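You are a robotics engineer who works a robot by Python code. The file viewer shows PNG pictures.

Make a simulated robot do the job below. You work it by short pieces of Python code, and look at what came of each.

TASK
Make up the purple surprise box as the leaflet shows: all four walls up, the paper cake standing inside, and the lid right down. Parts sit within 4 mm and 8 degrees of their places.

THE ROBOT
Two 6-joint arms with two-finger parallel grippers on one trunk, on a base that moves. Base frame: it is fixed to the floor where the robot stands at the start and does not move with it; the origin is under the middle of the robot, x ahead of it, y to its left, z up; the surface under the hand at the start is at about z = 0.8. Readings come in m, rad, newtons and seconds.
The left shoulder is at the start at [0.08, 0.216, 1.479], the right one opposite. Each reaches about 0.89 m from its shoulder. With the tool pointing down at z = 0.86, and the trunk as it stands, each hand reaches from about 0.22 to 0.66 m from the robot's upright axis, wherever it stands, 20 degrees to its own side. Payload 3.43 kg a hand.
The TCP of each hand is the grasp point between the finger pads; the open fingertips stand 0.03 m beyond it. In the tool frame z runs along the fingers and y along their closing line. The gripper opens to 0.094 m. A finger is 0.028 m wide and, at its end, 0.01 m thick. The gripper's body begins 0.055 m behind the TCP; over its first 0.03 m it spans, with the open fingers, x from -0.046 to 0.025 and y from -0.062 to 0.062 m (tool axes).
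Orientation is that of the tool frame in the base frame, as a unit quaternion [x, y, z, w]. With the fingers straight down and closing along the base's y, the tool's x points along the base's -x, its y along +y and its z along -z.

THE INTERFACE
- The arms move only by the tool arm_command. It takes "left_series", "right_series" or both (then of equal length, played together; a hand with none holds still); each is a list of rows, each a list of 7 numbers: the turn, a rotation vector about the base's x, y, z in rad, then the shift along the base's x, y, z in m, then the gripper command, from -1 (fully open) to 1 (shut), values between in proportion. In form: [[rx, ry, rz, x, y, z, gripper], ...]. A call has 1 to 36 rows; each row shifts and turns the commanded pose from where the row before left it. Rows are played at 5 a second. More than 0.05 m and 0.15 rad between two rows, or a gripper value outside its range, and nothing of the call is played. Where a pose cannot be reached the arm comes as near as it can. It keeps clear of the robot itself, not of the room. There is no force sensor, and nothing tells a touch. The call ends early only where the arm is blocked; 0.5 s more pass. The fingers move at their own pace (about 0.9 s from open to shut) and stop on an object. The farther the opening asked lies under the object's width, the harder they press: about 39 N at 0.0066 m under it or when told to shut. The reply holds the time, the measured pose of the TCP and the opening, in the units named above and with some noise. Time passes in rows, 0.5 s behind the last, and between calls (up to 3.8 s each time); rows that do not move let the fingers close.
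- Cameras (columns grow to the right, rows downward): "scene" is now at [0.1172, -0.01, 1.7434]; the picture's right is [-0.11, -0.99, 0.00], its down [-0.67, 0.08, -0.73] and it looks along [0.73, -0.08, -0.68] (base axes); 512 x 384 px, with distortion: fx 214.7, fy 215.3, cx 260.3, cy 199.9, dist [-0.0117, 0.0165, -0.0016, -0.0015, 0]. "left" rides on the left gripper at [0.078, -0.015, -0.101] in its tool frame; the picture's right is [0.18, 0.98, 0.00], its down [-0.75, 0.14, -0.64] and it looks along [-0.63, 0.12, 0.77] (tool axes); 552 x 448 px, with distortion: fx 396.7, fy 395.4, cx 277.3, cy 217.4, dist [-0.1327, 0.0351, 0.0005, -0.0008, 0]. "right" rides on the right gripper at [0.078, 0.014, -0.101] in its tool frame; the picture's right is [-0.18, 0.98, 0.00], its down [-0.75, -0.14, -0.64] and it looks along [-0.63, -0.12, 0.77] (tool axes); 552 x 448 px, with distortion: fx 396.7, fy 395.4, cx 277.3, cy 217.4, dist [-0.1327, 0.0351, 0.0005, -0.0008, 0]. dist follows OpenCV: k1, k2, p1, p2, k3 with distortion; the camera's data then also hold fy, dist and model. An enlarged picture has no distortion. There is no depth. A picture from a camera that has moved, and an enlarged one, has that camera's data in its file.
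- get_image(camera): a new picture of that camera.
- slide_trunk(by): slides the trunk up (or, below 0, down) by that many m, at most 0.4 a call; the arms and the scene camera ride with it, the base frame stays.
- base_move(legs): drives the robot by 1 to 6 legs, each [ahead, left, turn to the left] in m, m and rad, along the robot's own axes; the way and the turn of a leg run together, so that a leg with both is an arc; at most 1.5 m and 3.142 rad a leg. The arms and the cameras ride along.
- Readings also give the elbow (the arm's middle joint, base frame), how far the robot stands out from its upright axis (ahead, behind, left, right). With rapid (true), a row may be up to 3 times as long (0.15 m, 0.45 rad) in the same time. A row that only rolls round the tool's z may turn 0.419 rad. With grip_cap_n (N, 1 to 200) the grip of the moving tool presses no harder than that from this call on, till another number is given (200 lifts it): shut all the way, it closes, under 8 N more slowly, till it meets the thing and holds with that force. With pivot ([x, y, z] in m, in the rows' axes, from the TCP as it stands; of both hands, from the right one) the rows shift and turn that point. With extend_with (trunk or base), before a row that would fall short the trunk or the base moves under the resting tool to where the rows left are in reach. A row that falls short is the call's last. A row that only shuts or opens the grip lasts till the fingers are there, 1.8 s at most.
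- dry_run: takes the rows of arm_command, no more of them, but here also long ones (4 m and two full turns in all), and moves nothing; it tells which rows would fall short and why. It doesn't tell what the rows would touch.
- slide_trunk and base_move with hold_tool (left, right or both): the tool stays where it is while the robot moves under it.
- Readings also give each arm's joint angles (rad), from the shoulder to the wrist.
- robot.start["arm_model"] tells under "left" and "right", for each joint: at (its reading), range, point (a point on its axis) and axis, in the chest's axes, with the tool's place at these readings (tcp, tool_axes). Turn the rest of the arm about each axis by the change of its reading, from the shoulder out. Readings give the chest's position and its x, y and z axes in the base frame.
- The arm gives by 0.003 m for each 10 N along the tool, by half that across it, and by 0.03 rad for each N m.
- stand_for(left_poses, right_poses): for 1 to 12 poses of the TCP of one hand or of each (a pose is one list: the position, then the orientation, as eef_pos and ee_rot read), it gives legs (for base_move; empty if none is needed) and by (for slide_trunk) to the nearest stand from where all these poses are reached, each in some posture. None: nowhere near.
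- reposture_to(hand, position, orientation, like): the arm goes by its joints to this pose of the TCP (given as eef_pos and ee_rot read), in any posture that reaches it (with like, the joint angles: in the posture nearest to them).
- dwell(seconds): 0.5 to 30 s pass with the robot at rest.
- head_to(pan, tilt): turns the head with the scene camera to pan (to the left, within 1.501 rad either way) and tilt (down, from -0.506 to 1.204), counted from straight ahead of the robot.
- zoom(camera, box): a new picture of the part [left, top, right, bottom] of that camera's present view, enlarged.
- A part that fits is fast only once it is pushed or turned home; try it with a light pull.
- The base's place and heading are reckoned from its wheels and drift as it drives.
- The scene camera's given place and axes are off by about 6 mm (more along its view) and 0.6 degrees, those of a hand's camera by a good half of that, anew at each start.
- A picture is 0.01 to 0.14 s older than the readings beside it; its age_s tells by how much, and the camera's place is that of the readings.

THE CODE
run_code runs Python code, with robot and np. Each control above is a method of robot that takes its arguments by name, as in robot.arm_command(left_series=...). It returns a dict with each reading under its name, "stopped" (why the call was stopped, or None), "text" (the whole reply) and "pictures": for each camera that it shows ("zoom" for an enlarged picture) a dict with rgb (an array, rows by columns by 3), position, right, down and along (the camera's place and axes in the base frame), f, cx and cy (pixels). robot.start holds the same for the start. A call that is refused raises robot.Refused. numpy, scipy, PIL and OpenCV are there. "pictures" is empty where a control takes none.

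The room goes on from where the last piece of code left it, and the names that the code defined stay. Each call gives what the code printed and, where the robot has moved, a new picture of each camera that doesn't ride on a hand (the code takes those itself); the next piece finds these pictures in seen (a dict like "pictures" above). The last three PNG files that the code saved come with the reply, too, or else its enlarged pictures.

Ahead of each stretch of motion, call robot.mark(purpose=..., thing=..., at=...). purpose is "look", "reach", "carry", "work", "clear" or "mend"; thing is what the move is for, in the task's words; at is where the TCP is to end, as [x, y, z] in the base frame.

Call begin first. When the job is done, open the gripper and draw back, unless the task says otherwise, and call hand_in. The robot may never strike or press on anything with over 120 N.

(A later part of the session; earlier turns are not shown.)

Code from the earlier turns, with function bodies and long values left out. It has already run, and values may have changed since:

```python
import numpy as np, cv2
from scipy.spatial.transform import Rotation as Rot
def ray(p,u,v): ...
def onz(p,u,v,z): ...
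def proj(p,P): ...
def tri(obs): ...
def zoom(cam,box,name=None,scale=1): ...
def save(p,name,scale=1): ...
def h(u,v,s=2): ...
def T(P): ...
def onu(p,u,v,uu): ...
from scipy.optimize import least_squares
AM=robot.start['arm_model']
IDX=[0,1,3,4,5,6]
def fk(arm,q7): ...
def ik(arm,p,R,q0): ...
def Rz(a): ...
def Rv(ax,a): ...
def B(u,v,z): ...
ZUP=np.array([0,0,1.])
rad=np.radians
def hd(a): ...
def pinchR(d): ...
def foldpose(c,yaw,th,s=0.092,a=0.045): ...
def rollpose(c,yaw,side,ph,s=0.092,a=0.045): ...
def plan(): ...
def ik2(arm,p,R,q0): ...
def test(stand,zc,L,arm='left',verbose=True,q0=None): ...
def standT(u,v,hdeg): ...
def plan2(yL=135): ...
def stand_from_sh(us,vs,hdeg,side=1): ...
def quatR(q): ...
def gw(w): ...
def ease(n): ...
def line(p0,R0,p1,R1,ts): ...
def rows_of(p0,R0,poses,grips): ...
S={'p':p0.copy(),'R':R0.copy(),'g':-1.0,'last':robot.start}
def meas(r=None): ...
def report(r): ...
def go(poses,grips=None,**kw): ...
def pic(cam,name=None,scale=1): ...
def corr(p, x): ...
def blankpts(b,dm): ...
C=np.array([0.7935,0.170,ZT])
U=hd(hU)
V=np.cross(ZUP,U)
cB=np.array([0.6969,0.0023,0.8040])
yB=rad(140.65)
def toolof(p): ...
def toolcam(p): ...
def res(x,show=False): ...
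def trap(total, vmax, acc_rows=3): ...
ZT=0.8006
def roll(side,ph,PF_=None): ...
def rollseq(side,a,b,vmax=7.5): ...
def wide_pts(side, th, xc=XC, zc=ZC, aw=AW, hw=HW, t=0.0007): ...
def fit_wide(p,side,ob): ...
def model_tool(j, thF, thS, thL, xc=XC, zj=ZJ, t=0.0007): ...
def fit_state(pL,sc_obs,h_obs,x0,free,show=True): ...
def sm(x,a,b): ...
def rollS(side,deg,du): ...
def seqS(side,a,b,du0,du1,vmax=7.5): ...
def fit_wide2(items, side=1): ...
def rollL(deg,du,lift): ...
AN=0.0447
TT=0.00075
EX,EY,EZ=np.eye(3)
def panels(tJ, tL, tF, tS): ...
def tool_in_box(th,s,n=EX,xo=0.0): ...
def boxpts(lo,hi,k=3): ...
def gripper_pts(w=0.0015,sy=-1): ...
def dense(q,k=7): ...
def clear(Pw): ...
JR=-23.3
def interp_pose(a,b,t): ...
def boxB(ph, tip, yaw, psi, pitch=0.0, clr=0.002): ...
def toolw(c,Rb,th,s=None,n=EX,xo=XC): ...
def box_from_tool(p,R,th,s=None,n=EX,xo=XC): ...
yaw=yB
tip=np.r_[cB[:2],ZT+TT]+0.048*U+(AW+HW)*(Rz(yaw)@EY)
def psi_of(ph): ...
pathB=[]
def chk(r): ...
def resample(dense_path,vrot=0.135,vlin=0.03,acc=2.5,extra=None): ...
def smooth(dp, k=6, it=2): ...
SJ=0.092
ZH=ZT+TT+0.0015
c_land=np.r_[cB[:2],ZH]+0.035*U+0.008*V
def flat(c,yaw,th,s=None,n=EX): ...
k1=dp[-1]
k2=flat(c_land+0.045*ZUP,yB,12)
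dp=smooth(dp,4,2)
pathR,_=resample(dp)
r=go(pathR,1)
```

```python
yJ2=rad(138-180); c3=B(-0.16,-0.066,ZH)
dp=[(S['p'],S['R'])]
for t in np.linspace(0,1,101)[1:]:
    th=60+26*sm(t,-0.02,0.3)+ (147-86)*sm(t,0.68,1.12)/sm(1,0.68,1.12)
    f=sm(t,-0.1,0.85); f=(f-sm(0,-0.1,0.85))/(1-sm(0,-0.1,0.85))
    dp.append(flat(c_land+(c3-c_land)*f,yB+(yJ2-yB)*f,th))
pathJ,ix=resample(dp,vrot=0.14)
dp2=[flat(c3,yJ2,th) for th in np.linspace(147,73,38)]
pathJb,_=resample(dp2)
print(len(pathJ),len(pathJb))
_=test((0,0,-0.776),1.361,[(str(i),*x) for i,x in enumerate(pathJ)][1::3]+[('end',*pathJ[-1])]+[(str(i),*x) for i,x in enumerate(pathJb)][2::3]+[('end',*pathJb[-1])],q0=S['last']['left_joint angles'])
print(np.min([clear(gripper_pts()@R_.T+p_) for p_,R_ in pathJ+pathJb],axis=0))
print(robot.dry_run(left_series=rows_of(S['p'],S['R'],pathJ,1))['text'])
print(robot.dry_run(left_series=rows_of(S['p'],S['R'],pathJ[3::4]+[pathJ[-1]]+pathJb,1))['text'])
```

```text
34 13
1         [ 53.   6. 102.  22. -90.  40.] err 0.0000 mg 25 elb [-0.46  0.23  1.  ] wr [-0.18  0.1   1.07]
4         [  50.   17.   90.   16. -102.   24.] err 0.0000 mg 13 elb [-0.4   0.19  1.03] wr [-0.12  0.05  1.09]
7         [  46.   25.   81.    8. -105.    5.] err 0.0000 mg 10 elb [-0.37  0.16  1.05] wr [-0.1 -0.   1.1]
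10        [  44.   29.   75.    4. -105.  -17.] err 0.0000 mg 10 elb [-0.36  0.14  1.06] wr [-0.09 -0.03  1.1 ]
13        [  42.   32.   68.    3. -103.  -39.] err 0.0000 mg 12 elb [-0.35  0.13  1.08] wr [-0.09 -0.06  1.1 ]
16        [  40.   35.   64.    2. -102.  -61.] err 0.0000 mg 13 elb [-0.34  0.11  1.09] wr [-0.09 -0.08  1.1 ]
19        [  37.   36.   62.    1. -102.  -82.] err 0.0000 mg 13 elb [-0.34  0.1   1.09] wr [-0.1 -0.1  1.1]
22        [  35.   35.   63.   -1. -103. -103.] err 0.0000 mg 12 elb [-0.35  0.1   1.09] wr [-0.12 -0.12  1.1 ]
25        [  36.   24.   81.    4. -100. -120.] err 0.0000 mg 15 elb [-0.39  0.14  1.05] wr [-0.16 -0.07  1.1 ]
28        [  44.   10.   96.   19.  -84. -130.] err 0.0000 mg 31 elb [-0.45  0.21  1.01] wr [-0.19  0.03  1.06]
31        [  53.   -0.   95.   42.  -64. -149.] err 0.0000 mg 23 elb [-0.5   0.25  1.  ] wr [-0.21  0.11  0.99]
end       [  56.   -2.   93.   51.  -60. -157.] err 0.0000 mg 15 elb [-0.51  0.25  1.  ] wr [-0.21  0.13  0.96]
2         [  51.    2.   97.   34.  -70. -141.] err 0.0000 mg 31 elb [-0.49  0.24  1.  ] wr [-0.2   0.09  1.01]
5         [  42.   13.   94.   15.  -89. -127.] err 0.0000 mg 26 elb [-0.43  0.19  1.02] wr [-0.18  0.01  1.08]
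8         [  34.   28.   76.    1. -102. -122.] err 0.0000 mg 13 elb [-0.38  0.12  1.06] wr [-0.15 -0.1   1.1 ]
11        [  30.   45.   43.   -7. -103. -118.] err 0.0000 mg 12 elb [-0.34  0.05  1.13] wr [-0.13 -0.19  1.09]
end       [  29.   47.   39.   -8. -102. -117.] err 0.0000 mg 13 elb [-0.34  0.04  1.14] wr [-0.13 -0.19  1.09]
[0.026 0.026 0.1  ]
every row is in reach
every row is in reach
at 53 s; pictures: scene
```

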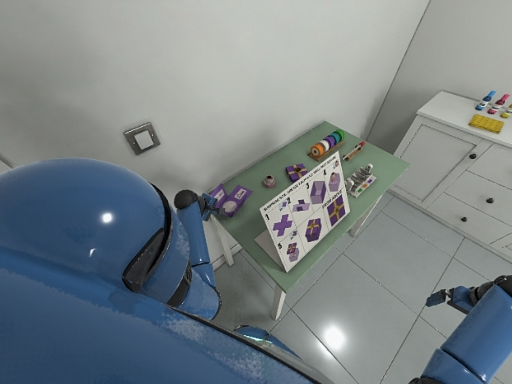

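```python
c3=B(-0.167,-0.066,ZH)
dp=[(S['p'],S['R'])]
for t in np.linspace(0,1,101)[1:]:
    th=60+26*(sm(t,-0.02,0.3)-sm(0,-0.02,0.3))/(1-sm(0,-0.02,0.3))+ (146.5-86)*sm(t,0.68,1.12)/sm(1,0.68,1.12)
    f=sm(t,-0.1,0.85); f=(f-sm(0,-0.1,0.85))/(1-sm(0,-0.1,0.85))
    dp.append(flat(c_land+(c3-c_land)*sm(t,0,0.6),yB+(yJ2-yB)*f,th))
pathJ,ix=resample(dp,vrot=0.14)
print(len(pathJ),np.min([clear(gripper_pts()@R_.T+p_) for p_,R_ in pathJ],axis=0))
d=robot.dry_run(left_series=rows_of(S['p'],S['R'],pathJ,1))['text']; print(d)
if 'every row' in d:
    robot.mark(purpose='work',thing='purple surprise box (turn it and crease the third wall)',at=pathJ[-1][0].tolist())
    r=go(pathJ,1); chk(r)
    pJ2=pic('left','a.png',1.5); zJ2=zoom('scene',[175,160,275,245],'b.png',2)
```

```text
34 [0.027 0.035 0.101]
every row is in reach
t 60.6 stopped None p [0.6657 0.044  0.8534] dp mm [-0.5 -1.3 -0.2] dR deg [-0.17 -0.25  0.32] w 0.0001 q [  55.   -3.    0.   94.   50.  -60. -156.] chest [-0.0003, -0.0009, 1.3608]
at 61 s; pictures: scene, a.png, b.png
```

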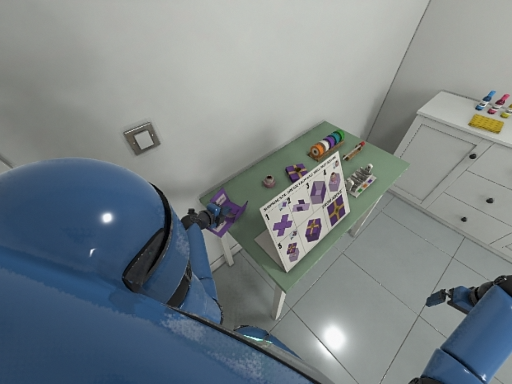

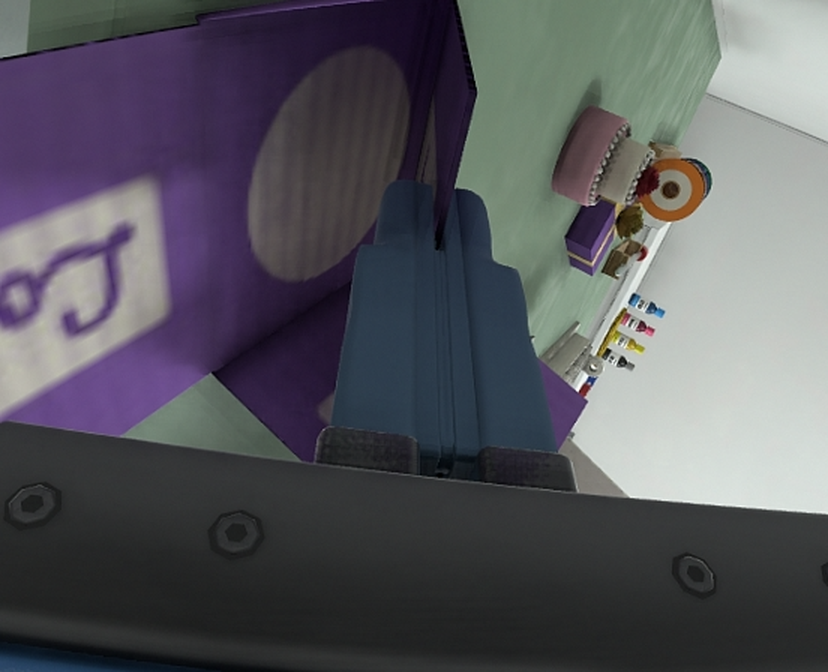

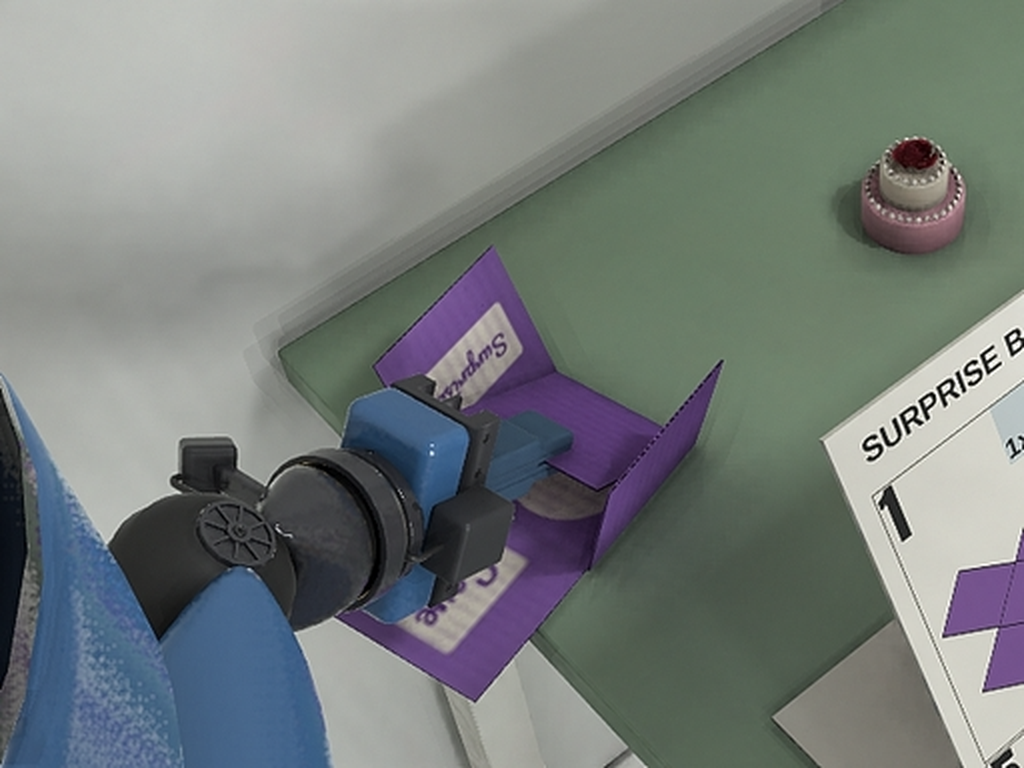

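```python
zCk2=zoom('left',[355,60,455,190])
pathJb,_=resample([flat(c3,yJ2,th) for th in np.linspace(146.5,72.5,38)],vrot=0.14)
robot.mark(purpose='work',thing='purple surprise box (let the third wall spring back)',at=pathJb[-1][0].tolist())
r=go(pathJb,1); chk(r)
pJ3=pic('left','a.png',2); zJ3=zoom('scene',[175,150,275,245],'b.png',2)
```

```text
t 63.5 stopped None p [ 0.7438 -0.0254  0.8936] dp mm [ 0.  -0.9  3. ] dR deg [-0.15  0.14  0.44] w 0.0001 q [  29.   47.    0.   41.   -8. -103. -117.] chest [-0.0004, -0.0007, 1.3607]
at 64 s; pictures: scene, a.png, b.png
```

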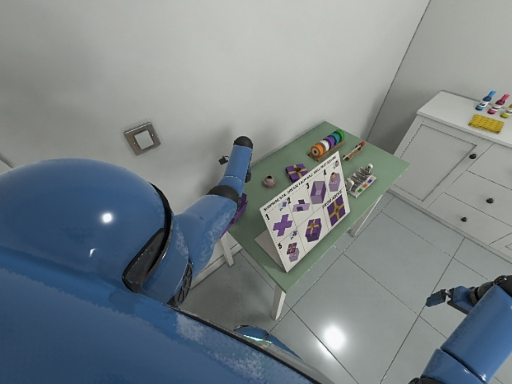

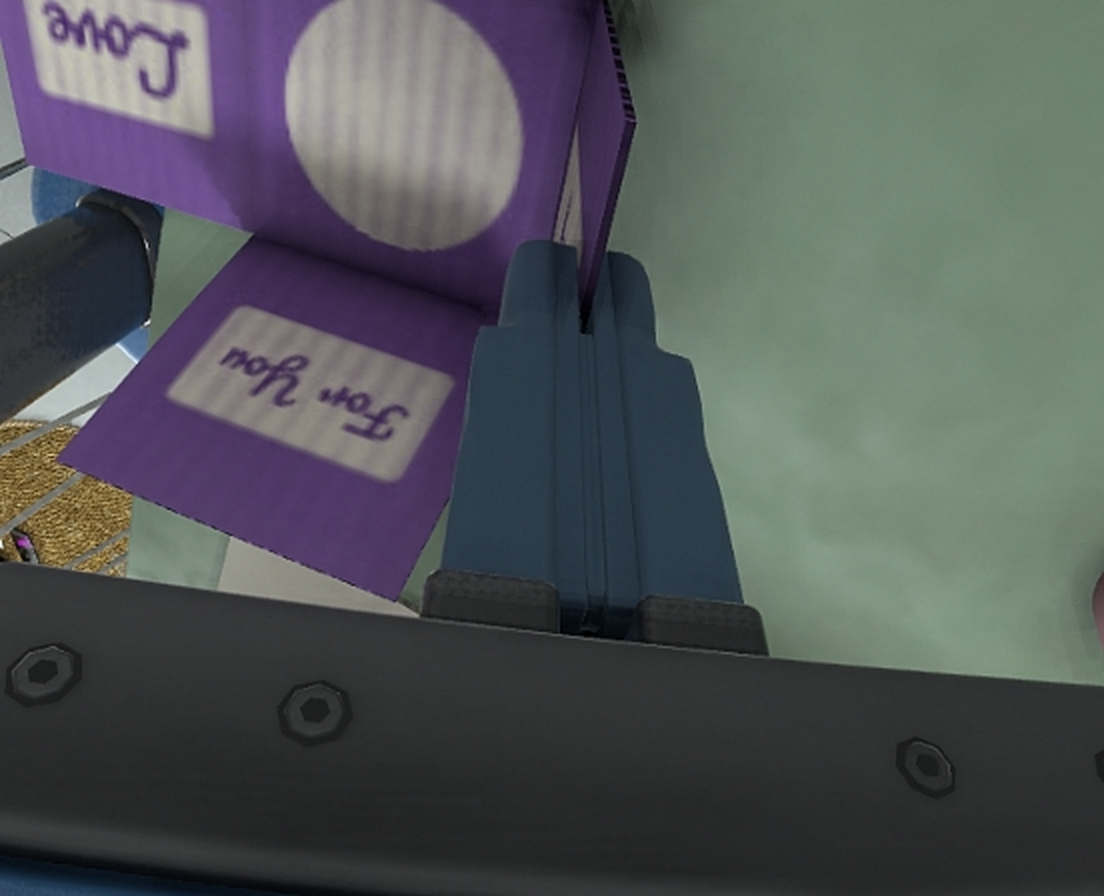

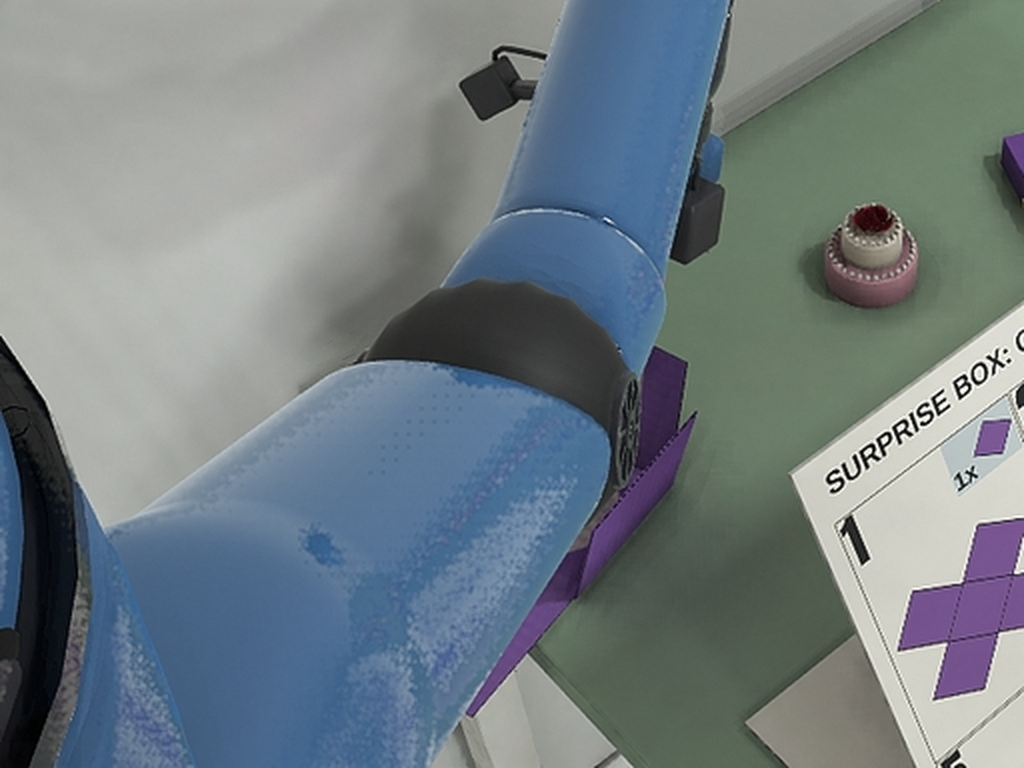

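```python
s=fit_state(pJ3,[],[(pJ3,k,a) for k,a in {'FO2':(57,461),'FO1':(398,600),'LO1':(27,165),'I_FL':(253,233),'JoyO2':(625,120)}.items()],[72,75,70,3],[0,1,3]); print(s.fun.round(1))
x=s.x; pm,Rm=toolof(pJ3); P=model_tool(*np.radians([x[0],x[1],70,x[2]])); dR=Rot.from_rotvec(x[6:9]).as_matrix()
for k in ('I_JF','I_SJ','I_FL','I_LS','LO1','LO2'): w=pm+Rm@(dR@P[k]+x[3:6]); print(k,w,T(w))
print(pm-S['p'])
```

```text
angles [72.725  75.6266  0.4983] sd [0.392  0.4642 0.6202] grip shift [ 0.0006 -0.0003  0.0015] turn [-0.2381  1.3282 -0.7173] cost 14.9227637755394 n 10
[-0.9 -0.2  0.   1.   0.   0.1  0.6  0.1  0.2  0.   0.9 -0.5  2.1 -0.4
  2.3 -1.3  0.   0.   0. ]
I_JF [ 0.6961 -0.0392  0.8053] [-0.1958 -0.1221  0.8053]
I_SJ [0.7539 0.0266 0.8075] [-0.1115 -0.0985  0.8075]
I_FL [0.6279 0.0207 0.8052] [-0.2202 -0.0346  0.8052]
I_LS [0.6857 0.0865 0.8074] [-0.1359 -0.0111  0.8074]
LO1 [0.5625 0.0781 0.8058] [-0.2437  0.0492  0.8058]
LO2 [0.6203 0.1439 0.808 ] [-0.1593  0.0727  0.808 ]
[ 0.0001 -0.0013  0.0035]
at 64 s; pictures: none, as the robot has not moved
```

```python
from scipy.interpolate import CubicSpline, PchipInterpolator
def stand_now(r=None):
    r=r or S['last']; ax=np.array(r['chest axes']); return np.array(r['chest position']),Rz(np.arctan2(ax[1][0],ax[0][0]))
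def ikw(arm,p,R,q0,st=None):
    o,Rb=st or stand_now(); return ik2(arm,Rb.T@(p-o),Rb.T@R,q0)
def fkw(arm,q,st=None):
    o,Rb=st or stand_now(); p,R,P=fk(arm,q); return o+Rb@p,Rb@R,[o+Rb@x for x in P]
def mind(Aa,Bb): 
    from scipy.spatial import cKDTree
    return cKDTree(Bb).query(Aa)[0].min()
yL=rad(138.7); cL=np.array([0.6909,0.0237,ZT+TT])
boxW=np.vstack([dense(v,15) for v in panels(72.7,0.5,75,70).values()])@Rz(yL-np.pi).T+cL
p_s,R_s=S['p']-0.003*ZUP,S['R']
p_up=p_s-0.045*R_s[:,2]
pre=flat(cL+0.003*ZUP,yL,0,s=0.092+0.05)
q_a=ikw('left',p_up,R_s,S['last']['left_joint angles'])[0]; q_b=ikw('left',*pre,[1.4,-0.1,0,1.1,1.7,-1.3,-0.55])[0]
print(np.degrees(q_a),np.degrees(q_b))
dL=hd(yL)
way=np.array([p_s,p_up,cL+0.0*dL+0.15*ZUP,cL+0.11*dL+0.125*ZUP,cL+0.18*dL+0.06*ZUP,pre[0]])
tk=np.array([0,0.08,0.35,0.65,0.86,1.0]); sp=PchipInterpolator(tk,way)
dp=[]
for t in np.linspace(0,1,121):
    f=np.clip((t-0.07)/0.88,0,1); f=0.7*f+0.3*sm(f,0,1)
    Rq=fkw('left',q_a+(q_b-q_a)*f)[1]
    Ea=R_s@fkw('left',q_a)[1].T; Eb=pre[1]@fkw('left',q_b)[1].T
    dp.append((sp(t),interp_pose((np.zeros(3),Ea),(np.zeros(3),Eb),f)[1]@Rq))
dp=smooth(dp,3,1); pathS,ix=resample(dp,vrot=0.14,vlin=0.04)
ws=0.024+0.036*sm(ix,0.15,0.8)
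print(len(pathS))
print([round(mind(gripper_pts(w)@R_.T+p_,boxW),3) for (p_,R_),w in zip(pathS,ws)])
print(np.min([clear(gripper_pts(w)@R_.T+p_) for (p_,R_),w in zip(pathS,ws)],axis=0))
o,Rb=stand_now(); _=test((o[0],o[1],-0.776),o[2],[(str(i),*x) for i,x in enumerate(pathS)][1::3]+[('end',*pathS[-1])],q0=S['last']['left_joint angles'])
full=[(p_s,R_s)]*3+pathS; gs=[1,gw(0.012),gw(0.024)]+[gw(w) for w in ws]
print(robot.dry_run(left_series=rows_of(S['p'],S['R'],full,gs))['text'])
```

```text
[ -61.9281   69.1555    0.       12.4853   -6.8711  -73.6258 -114.4823] [-36.8478  36.232    0.      12.46   119.2519 -55.3361 -49.0099]
29
[np.float64(0.011), np.float64(0.012), np.float64(0.022), np.float64(0.023), np.float64(0.024), np.float64(0.029), np.float64(0.038), np.float64(0.046), np.float64(0.053), np.float64(0.057), np.float64(0.054), np.float64(0.052), np.float64(0.051), np.float64(0.051), np.float64(0.05), np.float64(0.052), np.float64(0.052), np.float64(0.056), np.float64(0.063), np.float64(0.068), np.float64(0.06), np.float64(0.05), np.float64(0.04), np.float64(0.032), np.float64(0.027), np.float64(0.022), np.float64(0.023), np.float64(0.031), np.float64(0.037)]
[0.059 0.013 0.136]
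1         [  28.   49.   42.   -8. -106. -117.] err 0.0000 mg 9 elb [-0.34  0.04  1.15] wr [-0.13 -0.21  1.11]
4         [  34.   42.   59.    6. -115. -103.] err 0.0016 mg 0 elb [-0.33  0.07  1.12] wr [-0.1  -0.14  1.14]
7         [  42.   34.   71.   21. -115.  -87.] err 0.0206 mg 0 elb [-0.34  0.13  1.08] wr [-0.08 -0.06  1.13]
10        [  50.   25.   83.   36. -115.  -70.] err 0.0122 mg 0 elb [-0.36  0.17  1.05] wr [-0.09  0.03  1.11]
13        [  59.   17.   90.   49. -112.  -55.] err 0.0000 mg 3 elb [-0.4   0.21  1.03] wr [-0.1   0.11  1.08]
16        [  67.    9.   93.   60. -106.  -43.] err 0.0000 mg 9 elb [-0.44  0.24  1.01] wr [-0.12  0.18  1.04]
19        [  75.    2.   93.   70. -100.  -34.] err 0.0000 mg 15 elb [-0.48  0.26  1.  ] wr [-0.16  0.24  0.99]
22        [ 83.  -4.  88.  78. -95. -29.] err 0.0000 mg 20 elb [-0.52  0.26  1.  ] wr [-0.21  0.29  0.93]
25        [ 88.  -7.  78.  87. -89. -26.] err 0.0000 mg 19 elb [-0.54  0.26  1.  ] wr [-0.25  0.31  0.86]
28        [ 89.  -4.  64.  92. -86. -30.] err 0.0000 mg 18 elb [-0.52  0.26  1.  ] wr [-0.27  0.31  0.8 ]
end       [ 89.  -4.  64.  92. -86. -30.] err 0.0000 mg 18 elb [-0.52  0.26  1.  ] wr [-0.27  0.31  0.8 ]
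left hand would fall short: row 9, 10, 11, 12, 13, 14, 15 (row 9: joint 5 at its end (1 is at the shoulder); short by 0.016 m and 0.122 rad; another posture of the arm reaches the last pose; with extend_with the robot looks for a place from which the rows are in reach)
at 64 s; pictures: scene
```

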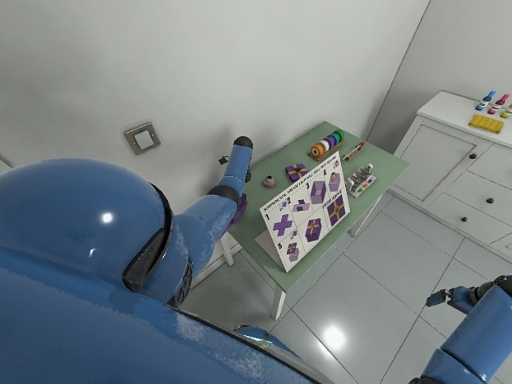

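```python
def stand_now(r=None):
    r=r or S['last']; ax=np.array(r['chest axes']); return np.array(r['chest position']),Rz(np.arctan2(ax[0][1],ax[0][0]))
def testnow(path,arm='left',step=3,q0=None):
    o,Rb=stand_now(); return test((o[0],o[1],np.arctan2(Rb[1,0],Rb[0,0])),o[2],[(str(i),*x) for i,x in enumerate(path)][1::step]+[('end',*path[-1])],arm=arm,q0=q0 if q0 is not None else S['last'][arm+'_joint angles'])
q_a=ikw('left',p_up,R_s,S['last']['left_joint angles'])[0]; q_b=ikw('left',*pre,[1.4,-0.1,0,1.1,1.7,-1.3,-0.55])[0]
print(np.degrees(q_a),np.degrees(q_b))
way=np.array([p_s,p_up,cL+0.0*dL+0.145*ZUP,cL+0.10*dL+0.125*ZUP,cL+0.175*dL+0.06*ZUP,pre[0]])
tk=np.array([0,0.08,0.35,0.65,0.86,1.0]); sp=PchipInterpolator(tk,way)
Ea=R_s@fkw('left',q_a)[1].T; Eb=pre[1]@fkw('left',q_b)[1].T
dp=[]
for t in np.linspace(0,1,121):
    f=np.clip((t-0.07)/0.88,0,1); f=0.7*f+0.3*sm(f,0,1)
    qq=q_a+(q_b-q_a)*f; qq[5]+=rad(8)*np.sin(np.pi*f); qq[4]-=rad(18)*np.sin(np.pi*f)
    dp.append((sp(t),interp_pose((np.zeros(3),Ea),(np.zeros(3),Eb),f)[1]@fkw('left',qq)[1]))
dp=smooth(dp,3,1); pathS,ix=resample(dp,vrot=0.14,vlin=0.04)
ws=0.024+0.036*sm(ix,0.15,0.8)
print(len(pathS))
print([float(round(mind(gripper_pts(w)@R_.T+p_,boxW),3)) for (p_,R_),w in zip(pathS,ws)])
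print(np.min([clear(gripper_pts(w)@R_.T+p_) for (p_,R_),w in zip(pathS,ws)],axis=0))
_=testnow(pathS)
full=[(p_s,R_s)]*3+pathS; gs=[1,gw(0.012),gw(0.024)]+[gw(w) for w in ws]
print(robot.dry_run(left_series=rows_of(S['p'],S['R'],full,gs))['text'])
```

```text
[  28.2088   49.072     0.       42.998    -7.8993 -107.7726 -117.1421] [ 88.7806  -4.4939   0.      64.1201  92.1932 -86.2324 -30.4434]
30
[0.011, 0.012, 0.021, 0.021, 0.023, 0.029, 0.038, 0.048, 0.05, 0.049, 0.048, 0.048, 0.047, 0.047, 0.048, 0.047, 0.049, 0.056, 0.062, 0.064, 0.056, 0.047, 0.039, 0.033, 0.028, 0.022, 0.02, 0.022, 0.031, 0.037]
[0.059 0.032 0.135]
1         [  28.   49.   42.   -8. -106. -117.] err 0.0000 mg 9 elb [-0.34  0.04  1.15] wr [-0.13 -0.21  1.11]
4         [  32.   41.   60.   -1. -115. -101.] err 0.0048 mg 0 elb [-0.34  0.07  1.11] wr [-0.12 -0.16  1.14]
7         [  38.   33.   73.    9. -115.  -83.] err 0.0289 mg 0 elb [-0.35  0.12  1.08] wr [-0.11 -0.08  1.13]
10        [  45.   25.   84.   20. -115.  -64.] err 0.0290 mg 0 elb [-0.37  0.16  1.05] wr [-0.11 -0.01  1.12]
13        [  53.   18.   93.   32. -115.  -47.] err 0.0124 mg 0 elb [-0.4   0.2   1.03] wr [-0.12  0.07  1.11]
16        [  61.   12.   98.   44. -112.  -32.] err 0.0000 mg 3 elb [-0.43  0.23  1.01] wr [-0.13  0.14  1.08]
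19        [  70.    4.   99.   56. -104.  -23.] err 0.0000 mg 11 elb [-0.47  0.25  1.  ] wr [-0.15  0.21  1.04]
22        [ 79.  -2.  94.  67. -97. -20.] err 0.0000 mg 18 elb [-0.51  0.26  1.  ] wr [-0.19  0.27  0.97]
25        [ 86.  -6.  84.  80. -90. -21.] err 0.0000 mg 21 elb [-0.53  0.26  1.  ] wr [-0.23  0.3   0.89]
28        [ 89.  -5.  67.  92. -86. -29.] err 0.0000 mg 18 elb [-0.53  0.26  1.  ] wr [-0.27  0.31  0.81]
end       [ 89.  -4.  64.  92. -86. -30.] err 0.0000 mg 18 elb [-0.52  0.26  1.  ] wr [-0.27  0.31  0.8 ]
left hand would fall short: row 8, 9, 10, 11, 12, 13, 14, 15, 16 (row 8: joint 5 at its end (1 is at the shoulder); short by 0.005 m and 0.035 rad; another posture of the arm reaches the last pose; with extend_with the robot looks for a place from which the rows are in reach)
at 64 s; pictures: scene
```

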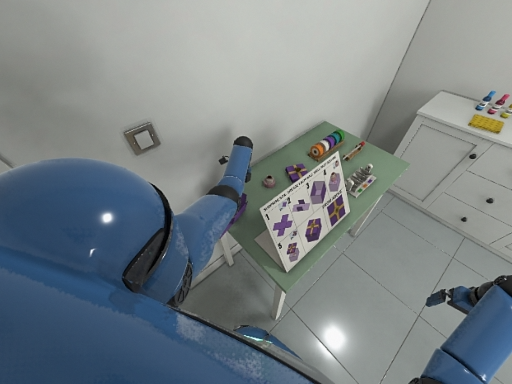

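```python
from scipy.spatial import cKDTree
def clear_raw(Pw):
    t=np.c_[(Pw-C)@U,(Pw-C)@V,Pw[:,2]-ZT]
    tab=np.where(t[:,1]<0,t[:,2],np.where(t[:,2]>0,np.hypot(t[:,1],t[:,2]),t[:,1]))
    wall=0.008-t[:,0]
    du=np.maximum(0,t[:,0]-(-0.345-0.12*np.clip(t[:,2],0,0.25))); dv=np.maximum(0,t[:,1]+0.052); dz=np.maximum(0,t[:,2]-0.255)
    return np.array([tab.min(),wall.min(),np.sqrt(du**2+dv**2+dz**2).min()])
def bez(qa,qb,d,t): return qa+(qb-qa)*t+3*t*(1-t)**2*d[0]+3*t*t*(1-t)*d[1]
def jplan(arm,qa,qb,obst,need,w=0.03,st=None,env=(0.03,0.04,0.05),d0=None):
    tree=cKDTree(obst); m=AM[arm]; lo=np.array([m['range'][i][0] for i in IDX])+0.08; hi=np.array([m['range'][i][1] for i in IDX])-0.08
    G=gripper_pts(w,-1 if arm=='left' else 1); ts=np.linspace(0.04,0.96,20)
    def f(x):
        d=np.zeros((2,7)); d[:,IDX]=x.reshape(2,6); r=list(x*np.tile([1,1,1,0.6,0.6,0.3],2)*0.02)
        for t in ts:
            q=bez(qa,qb,d,t); p,R,_=fkw(arm,q,st); Pw=G@R.T+p
            r.append(max(0,need(t)-tree.query(Pw)[0].min())); r+=list(np.maximum(0,np.array(env)-clear_raw(Pw)))
            r+=list(np.maximum(0,lo-q[IDX])*0.5+np.maximum(0,q[IDX]-hi)*0.5)
        return np.array(r)
    s=least_squares(f,np.zeros(12) if d0 is None else d0,diff_step=None,x_scale=0.1,max_nfev=40); d=np.zeros((2,7)); d[:,IDX]=s.x.reshape(2,6)
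    return d
def jpath(arm,qa,qb,d,Pa,Pb,n=100,st=None):
    a=fkw(arm,qa,st); b=fkw(arm,qb,st); Ea=(Pa[0]-a[0],Pa[1]@a[1].T); Eb=(Pb[0]-b[0],Pb[1]@b[1].T); out=[]
    for t in np.linspace(0,1,n+1):
        p,R,_=fkw(arm,bez(qa,qb,d,t),st); e=interp_pose(Ea,Eb,t); out.append((p+e[0],e[1]@R))
    return out
d=jplan('left',q_a,q_b,boxW,lambda t:0.02+0.015*np.sin(np.pi*t),w=0.04)
print(np.degrees(d).round())
dp=line(p_s,R_s,p_up,R_s,np.linspace(0,1,8))[:-1]+jpath('left',q_a,q_b,d,(p_up,R_s),pre)
dp=smooth(dp,2,1); pathS,ix=resample(dp,vrot=0.14,vlin=0.04)
ws=0.024+0.036*sm(ix,0.4,0.95)
print(len(pathS))
print([float(round(mind(gripper_pts(w)@R_.T+p_,boxW),3)) for (p_,R_),w in zip(pathS,ws)])
print([np.round(T(p_),3).tolist() for p_,_ in pathS[::3]])
print(np.min([clear(gripper_pts(w)@R_.T+p_) for (p_,R_),w in zip(pathS,ws)],axis=0))
_=testnow(pathS)
full=[(p_s,R_s)]*3+pathS; gs=[1,gw(0.012),gw(0.024)]+[gw(w) for w in ws]
print(robot.dry_run(left_series=rows_of(S['p'],S['R'],full,gs))['text'])
```

```text
[[-23.  -4.   0.  22. -45.   3. -21.]
 [  1.   0.   0.  54.   9. -35.  14.]]
29
[0.012, 0.013, 0.01, 0.001, 0.002, 0.001, 0.013, 0.025, 0.03, 0.03, 0.029, 0.028, 0.027, 0.028, 0.032, 0.04, 0.047, 0.053, 0.052, 0.049, 0.042, 0.034, 0.028, 0.018, 0.009, 0.009, 0.021, 0.033, 0.037]
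[[-0.147, -0.138, 0.895], [-0.146, -0.125, 0.899], [-0.152, -0.084, 0.885], [-0.164, -0.046, 0.885], [-0.178, -0.013, 0.891], [-0.19, 0.018, 0.898], [-0.198, 0.046, 0.899], [-0.201, 0.072, 0.885], [-0.204, 0.095, 0.852], [-0.215, 0.112, 0.808]]
[0.049 0.033 0.136]
1         [  28.   48.   42.   -8. -106. -117.] err 0.0000 mg 9 elb [-0.34  0.04  1.15] wr [-0.13 -0.2   1.11]
4         [  32.   35.   63.   -3. -106. -105.] err 0.0000 mg 9 elb [-0.36  0.09  1.09] wr [-0.13 -0.14  1.1 ]
7         [  40.   28.   74.   11. -107.  -91.] err 0.0000 mg 8 elb [-0.37  0.14  1.06] wr [-0.12 -0.05  1.08]
10        [  49.   21.   81.   26. -109.  -78.] err 0.0000 mg 6 elb [-0.38  0.18  1.04] wr [-0.1   0.03  1.07]
13        [  58.   16.   85.   42. -109.  -66.] err 0.0000 mg 6 elb [-0.4   0.21  1.02] wr [-0.1   0.11  1.05]
16        [  67.   11.   86.   58. -108.  -54.] err 0.0000 mg 7 elb [-0.43  0.24  1.01] wr [-0.11  0.18  1.01]
19        [  75.    6.   83.   71. -104.  -45.] err 0.0000 mg 11 elb [-0.46  0.26  1.  ] wr [-0.14  0.24  0.96]
22        [ 81.   2.  77.  81. -98. -38.] err 0.0000 mg 17 elb [-0.48  0.26  1.  ] wr [-0.18  0.28  0.9 ]
25        [ 86.  -2.  69.  89. -91. -33.] err 0.0000 mg 21 elb [-0.51  0.26  1.  ] wr [-0.23  0.31  0.84]
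28        [ 89.  -4.  64.  92. -86. -30.] err 0.0000 mg 18 elb [-0.52  0.26  1.  ] wr [-0.27  0.31  0.8 ]
end       [ 89.  -4.  64.  92. -86. -30.] err 0.0000 mg 18 elb [-0.52  0.26  1.  ] wr [-0.27  0.31  0.8 ]
every row is in reach
at 64 s; pictures: scene
```

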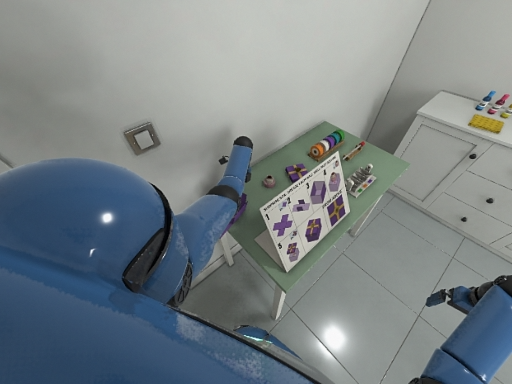

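```python
def gripper_pts(w=0.0015,sy=-1):
    G=[]
    for s_ in (1,-1):
        G.append(boxpts((-0.014,s_*w/2,0.005),(0.014,s_*(w/2+0.011),0.03),4)); G.append(boxpts((-0.014,s_*w/2,-0.055),(0.014,s_*(w/2+0.021),0.005),5))
    G.append(boxpts((-0.046,-0.062,-0.125),(0.025,0.062,-0.055),5)); G.append(boxpts((0.062,sy*0.015-0.02,-0.132),(0.108,sy*0.015+0.02,-0.092)))
    G.append(boxpts((-0.042,-0.042,-0.25),(0.042,0.042,-0.125)))
    return np.vstack(G)
def jplan(arm,qa,qb,obst,need,w=0.03,st=None,env=(0.03,0.04,0.05),d0=None,nt=45,mg=0.07):
    tree=cKDTree(obst); m=AM[arm]; lo=np.array([m['range'][i][0] for i in IDX])+mg; hi=np.array([m['range'][i][1] for i in IDX])-mg
    ts=np.linspace(0.015,0.985,nt); Gs=[gripper_pts(w(t) if callable(w) else w,-1 if arm=='left' else 1) for t in ts]
    def f(x):
        d=np.zeros((2,7)); d[:,IDX]=x.reshape(2,6); r=list(x*np.tile([1,1,1,0.6,0.6,0.3],2)*0.01)
        for t,G in zip(ts,Gs):
            q=bez(qa,qb,d,t); p,R,_=fkw(arm,q,st); Pw=G@R.T+p
            r.append(max(0,need(t)-tree.query(Pw)[0].min())); r+=list(np.maximum(0,np.array(env)-clear_raw(Pw)))
            r+=list(np.maximum(0,lo-q[IDX])*0.5+np.maximum(0,q[IDX]-hi)*0.5)
        return np.array(r)
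    s=least_squares(f,np.zeros(12) if d0 is None else d0[:,IDX].ravel(),x_scale=0.1,max_nfev=30); d=np.zeros((2,7)); d[:,IDX]=s.x.reshape(2,6)
    return d
p_up=p_s-0.048*R_s[:,2]; q_a=ikw('left',p_up,R_s,S['last']['left_joint angles'])[0]
d0=d.copy(); d0[0,1]+=0.3; d0[0,3]-=0.25
d=jplan('left',q_a,q_b,boxW,lambda t:0.018+0.014*np.sin(np.pi*t)**0.5,w=lambda t:0.024+0.036*sm(t,0.75,1),d0=d0)
print(np.degrees(d).round())
dp=line(p_s,R_s,p_up,R_s,np.linspace(0,1,25))[:-1]+jpath('left',q_a,q_b,d,(p_up,R_s),pre,n=150)
dp=smooth(dp,2,1); pathS,ix=resample(dp,vrot=0.14,vlin=0.035)
ws=0.024+0.036*sm(ix,0.8,1.0)
print(len(pathS))
print([float(round(mind(gripper_pts(w)@R_.T+p_,boxW),3)) for (p_,R_),w in zip(pathS,ws)])
print([np.round(T(p_),3).tolist() for p_,_ in pathS[::2]])
print(np.min([clear(gripper_pts(w)@R_.T+p_) for (p_,R_),w in zip(pathS,ws)],axis=0))
full=[(p_s,R_s)]*3+pathS; gs=[1,gw(0.012),gw(0.024)]+[gw(w) for w in ws]
print(robot.dry_run(left_series=rows_of(S['p'],S['R'],full,gs))['text'])
```

```text
[[-27.  -1.   0.  45. -12.  10.  11.]
 [ 25.  -6.   0.  46.  19. -26.  14.]]
32
[0.012, 0.012, 0.024, 0.028, 0.033, 0.036, 0.035, 0.032, 0.03, 0.031, 0.032, 0.033, 0.042, 0.041, 0.037, 0.035, 0.033, 0.033, 0.038, 0.044, 0.051, 0.06, 0.071, 0.071, 0.062, 0.051, 0.038, 0.027, 0.021, 0.026, 0.034, 0.037]
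[[-0.147, -0.138, 0.894], [-0.145, -0.158, 0.935], [-0.149, -0.181, 0.942], [-0.146, -0.177, 0.948], [-0.141, -0.152, 0.95], [-0.137, -0.119, 0.949], [-0.136, -0.081, 0.946], [-0.137, -0.043, 0.943], [-0.142, -0.006, 0.938], [-0.15, 0.029, 0.932], [-0.159, 0.059, 0.924], [-0.168, 0.084, 0.913], [-0.178, 0.102, 0.896], [-0.188, 0.113, 0.872], [-0.201, 0.116, 0.839], [-0.215, 0.114, 0.808]]
[0.058 0.038 0.152]
every row is in reach
at 64 s; pictures: scene
```

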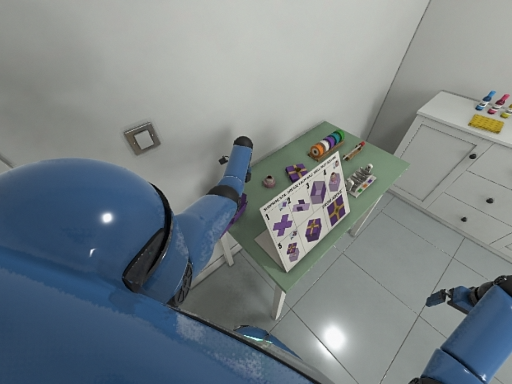

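```python
robot.mark(purpose='clear',thing='purple surprise box (let go of the third wall)',at=p_up.tolist())
r=go(full[:3],gs[:3]); chk(r)
pRel=pic('left','c.png',1.5)
dimg=np.abs(cv2.GaussianBlur(pRel['rgb'],(5,5),0).astype(int)-cv2.GaussianBlur(pJ3['rgb'],(5,5),0).astype(int))[40:260,0:200].mean()
print('change in the box part of the picture',dimg)
if dimg<12:
    robot.mark(purpose='reach',thing='purple surprise box (fourth wall)',at=pre[0].tolist())
    r=go(full[3:],gs[3:]); chk(r)
    pP=pic('left','a.png',2); zP=zoom('scene',[185,170,265,240],'b.png',2)
```

```text
t 64.6 stopped None p [ 0.7436 -0.026   0.8875] dp mm [-0.2 -1.5 -0.1] dR deg [-0.26  0.03  0.03] w 0.0243 q [  29.   47.    0.   40.   -8. -102. -117.] chest [-0.0002, -0.0008, 1.3608]
change in the box part of the picture 14.857931818181818
at 65 s; pictures: scene, c.png
```

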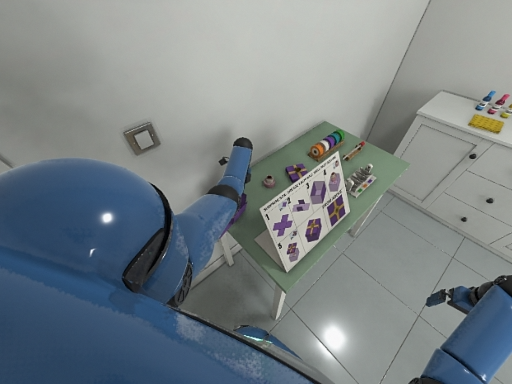

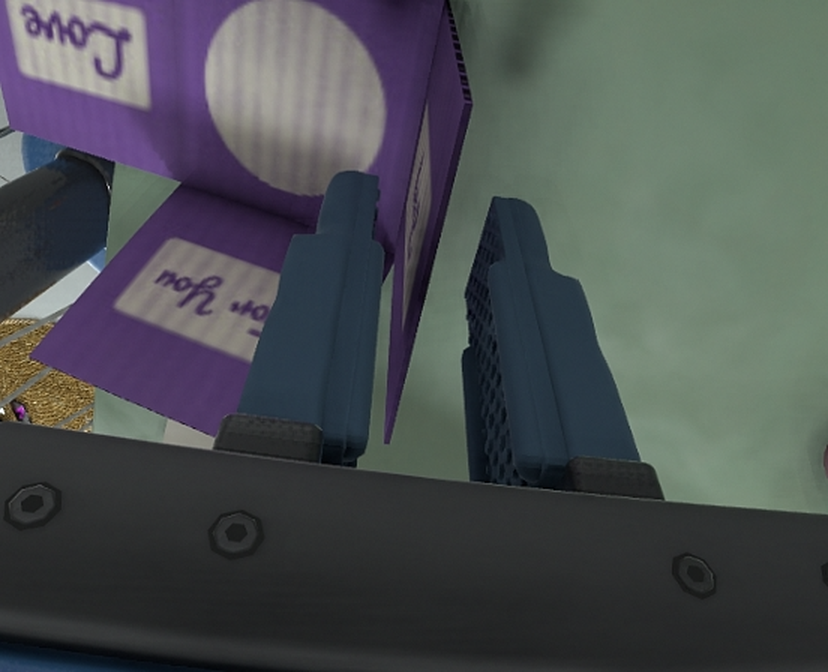

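```python
robot.mark(purpose='reach',thing='purple surprise box (fourth wall)',at=pre[0].tolist())
r=go(full[3:],gs[3:]); chk(r)
pP=pic('left','a.png',2); zP=zoom('scene',[190,170,265,235],'b.png',2)
```

```text
t 71.4 stopped None p [0.5517 0.1463 0.8023] dp mm [ 1.4 -0.2 -2.1] dR deg [-0.14  0.11  0.26] w 0.0596 q [ 89.  -5.   0.  65.  92. -86. -30.] chest [-0.0, -0.0007, 1.3608]
at 71 s; pictures: scene, a.png, b.png
```

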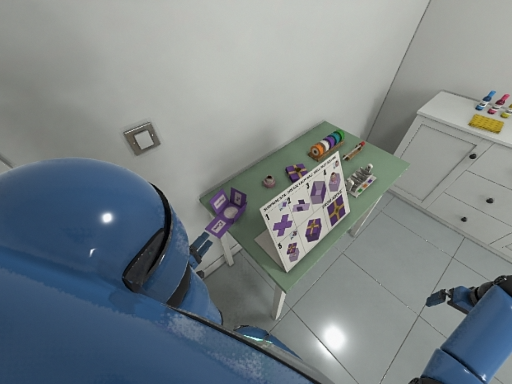

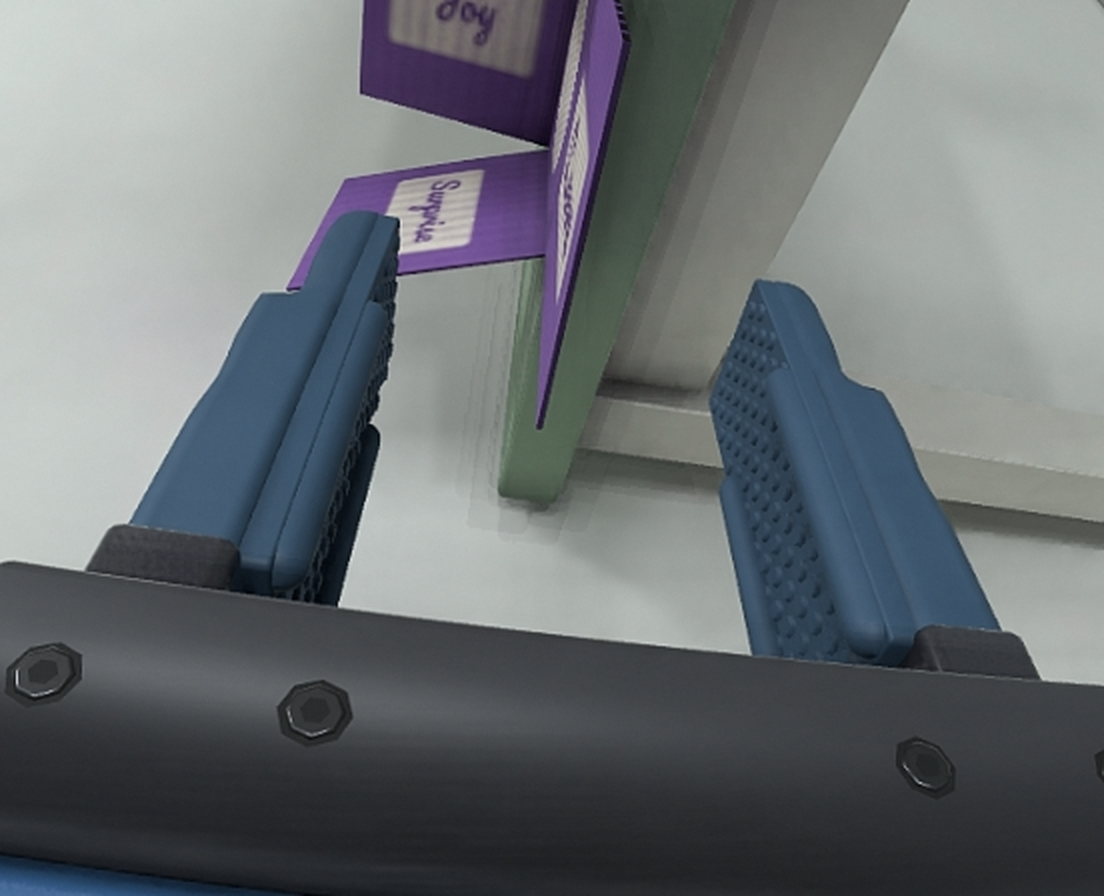

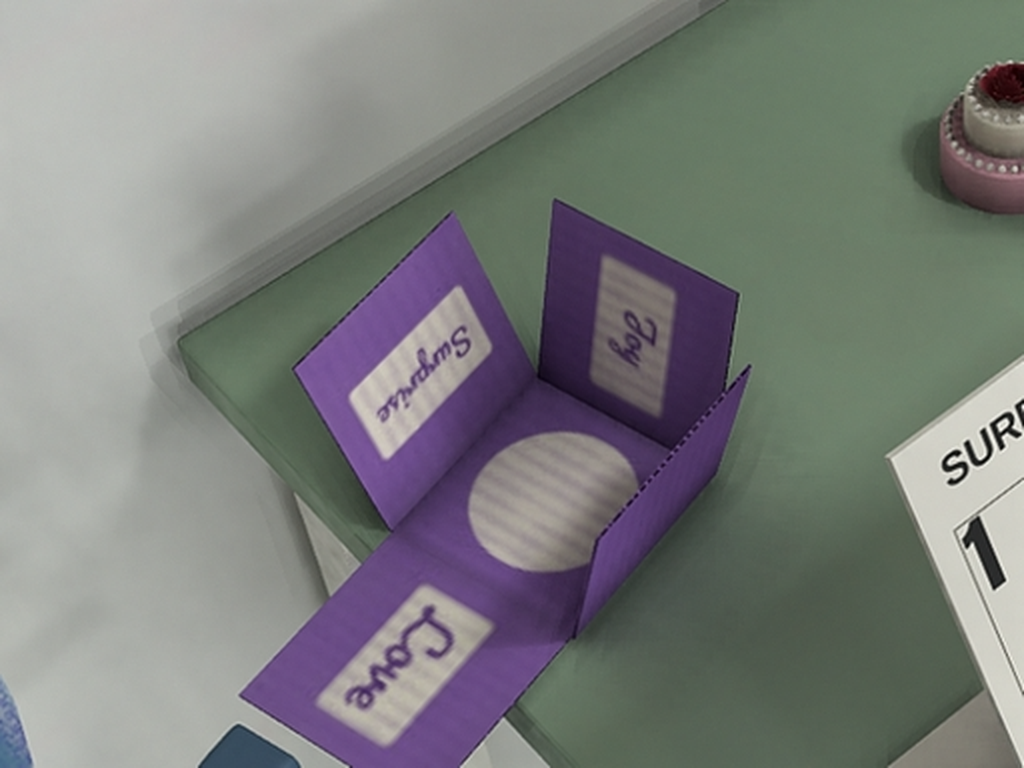

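```python
zP2=zoom('left',[130,0,330,225],'a.png',2); zP3=zoom('scene',[195,180,255,242],'b.png',2)
```

```text
at 71 s; pictures: a.png, b.png
```

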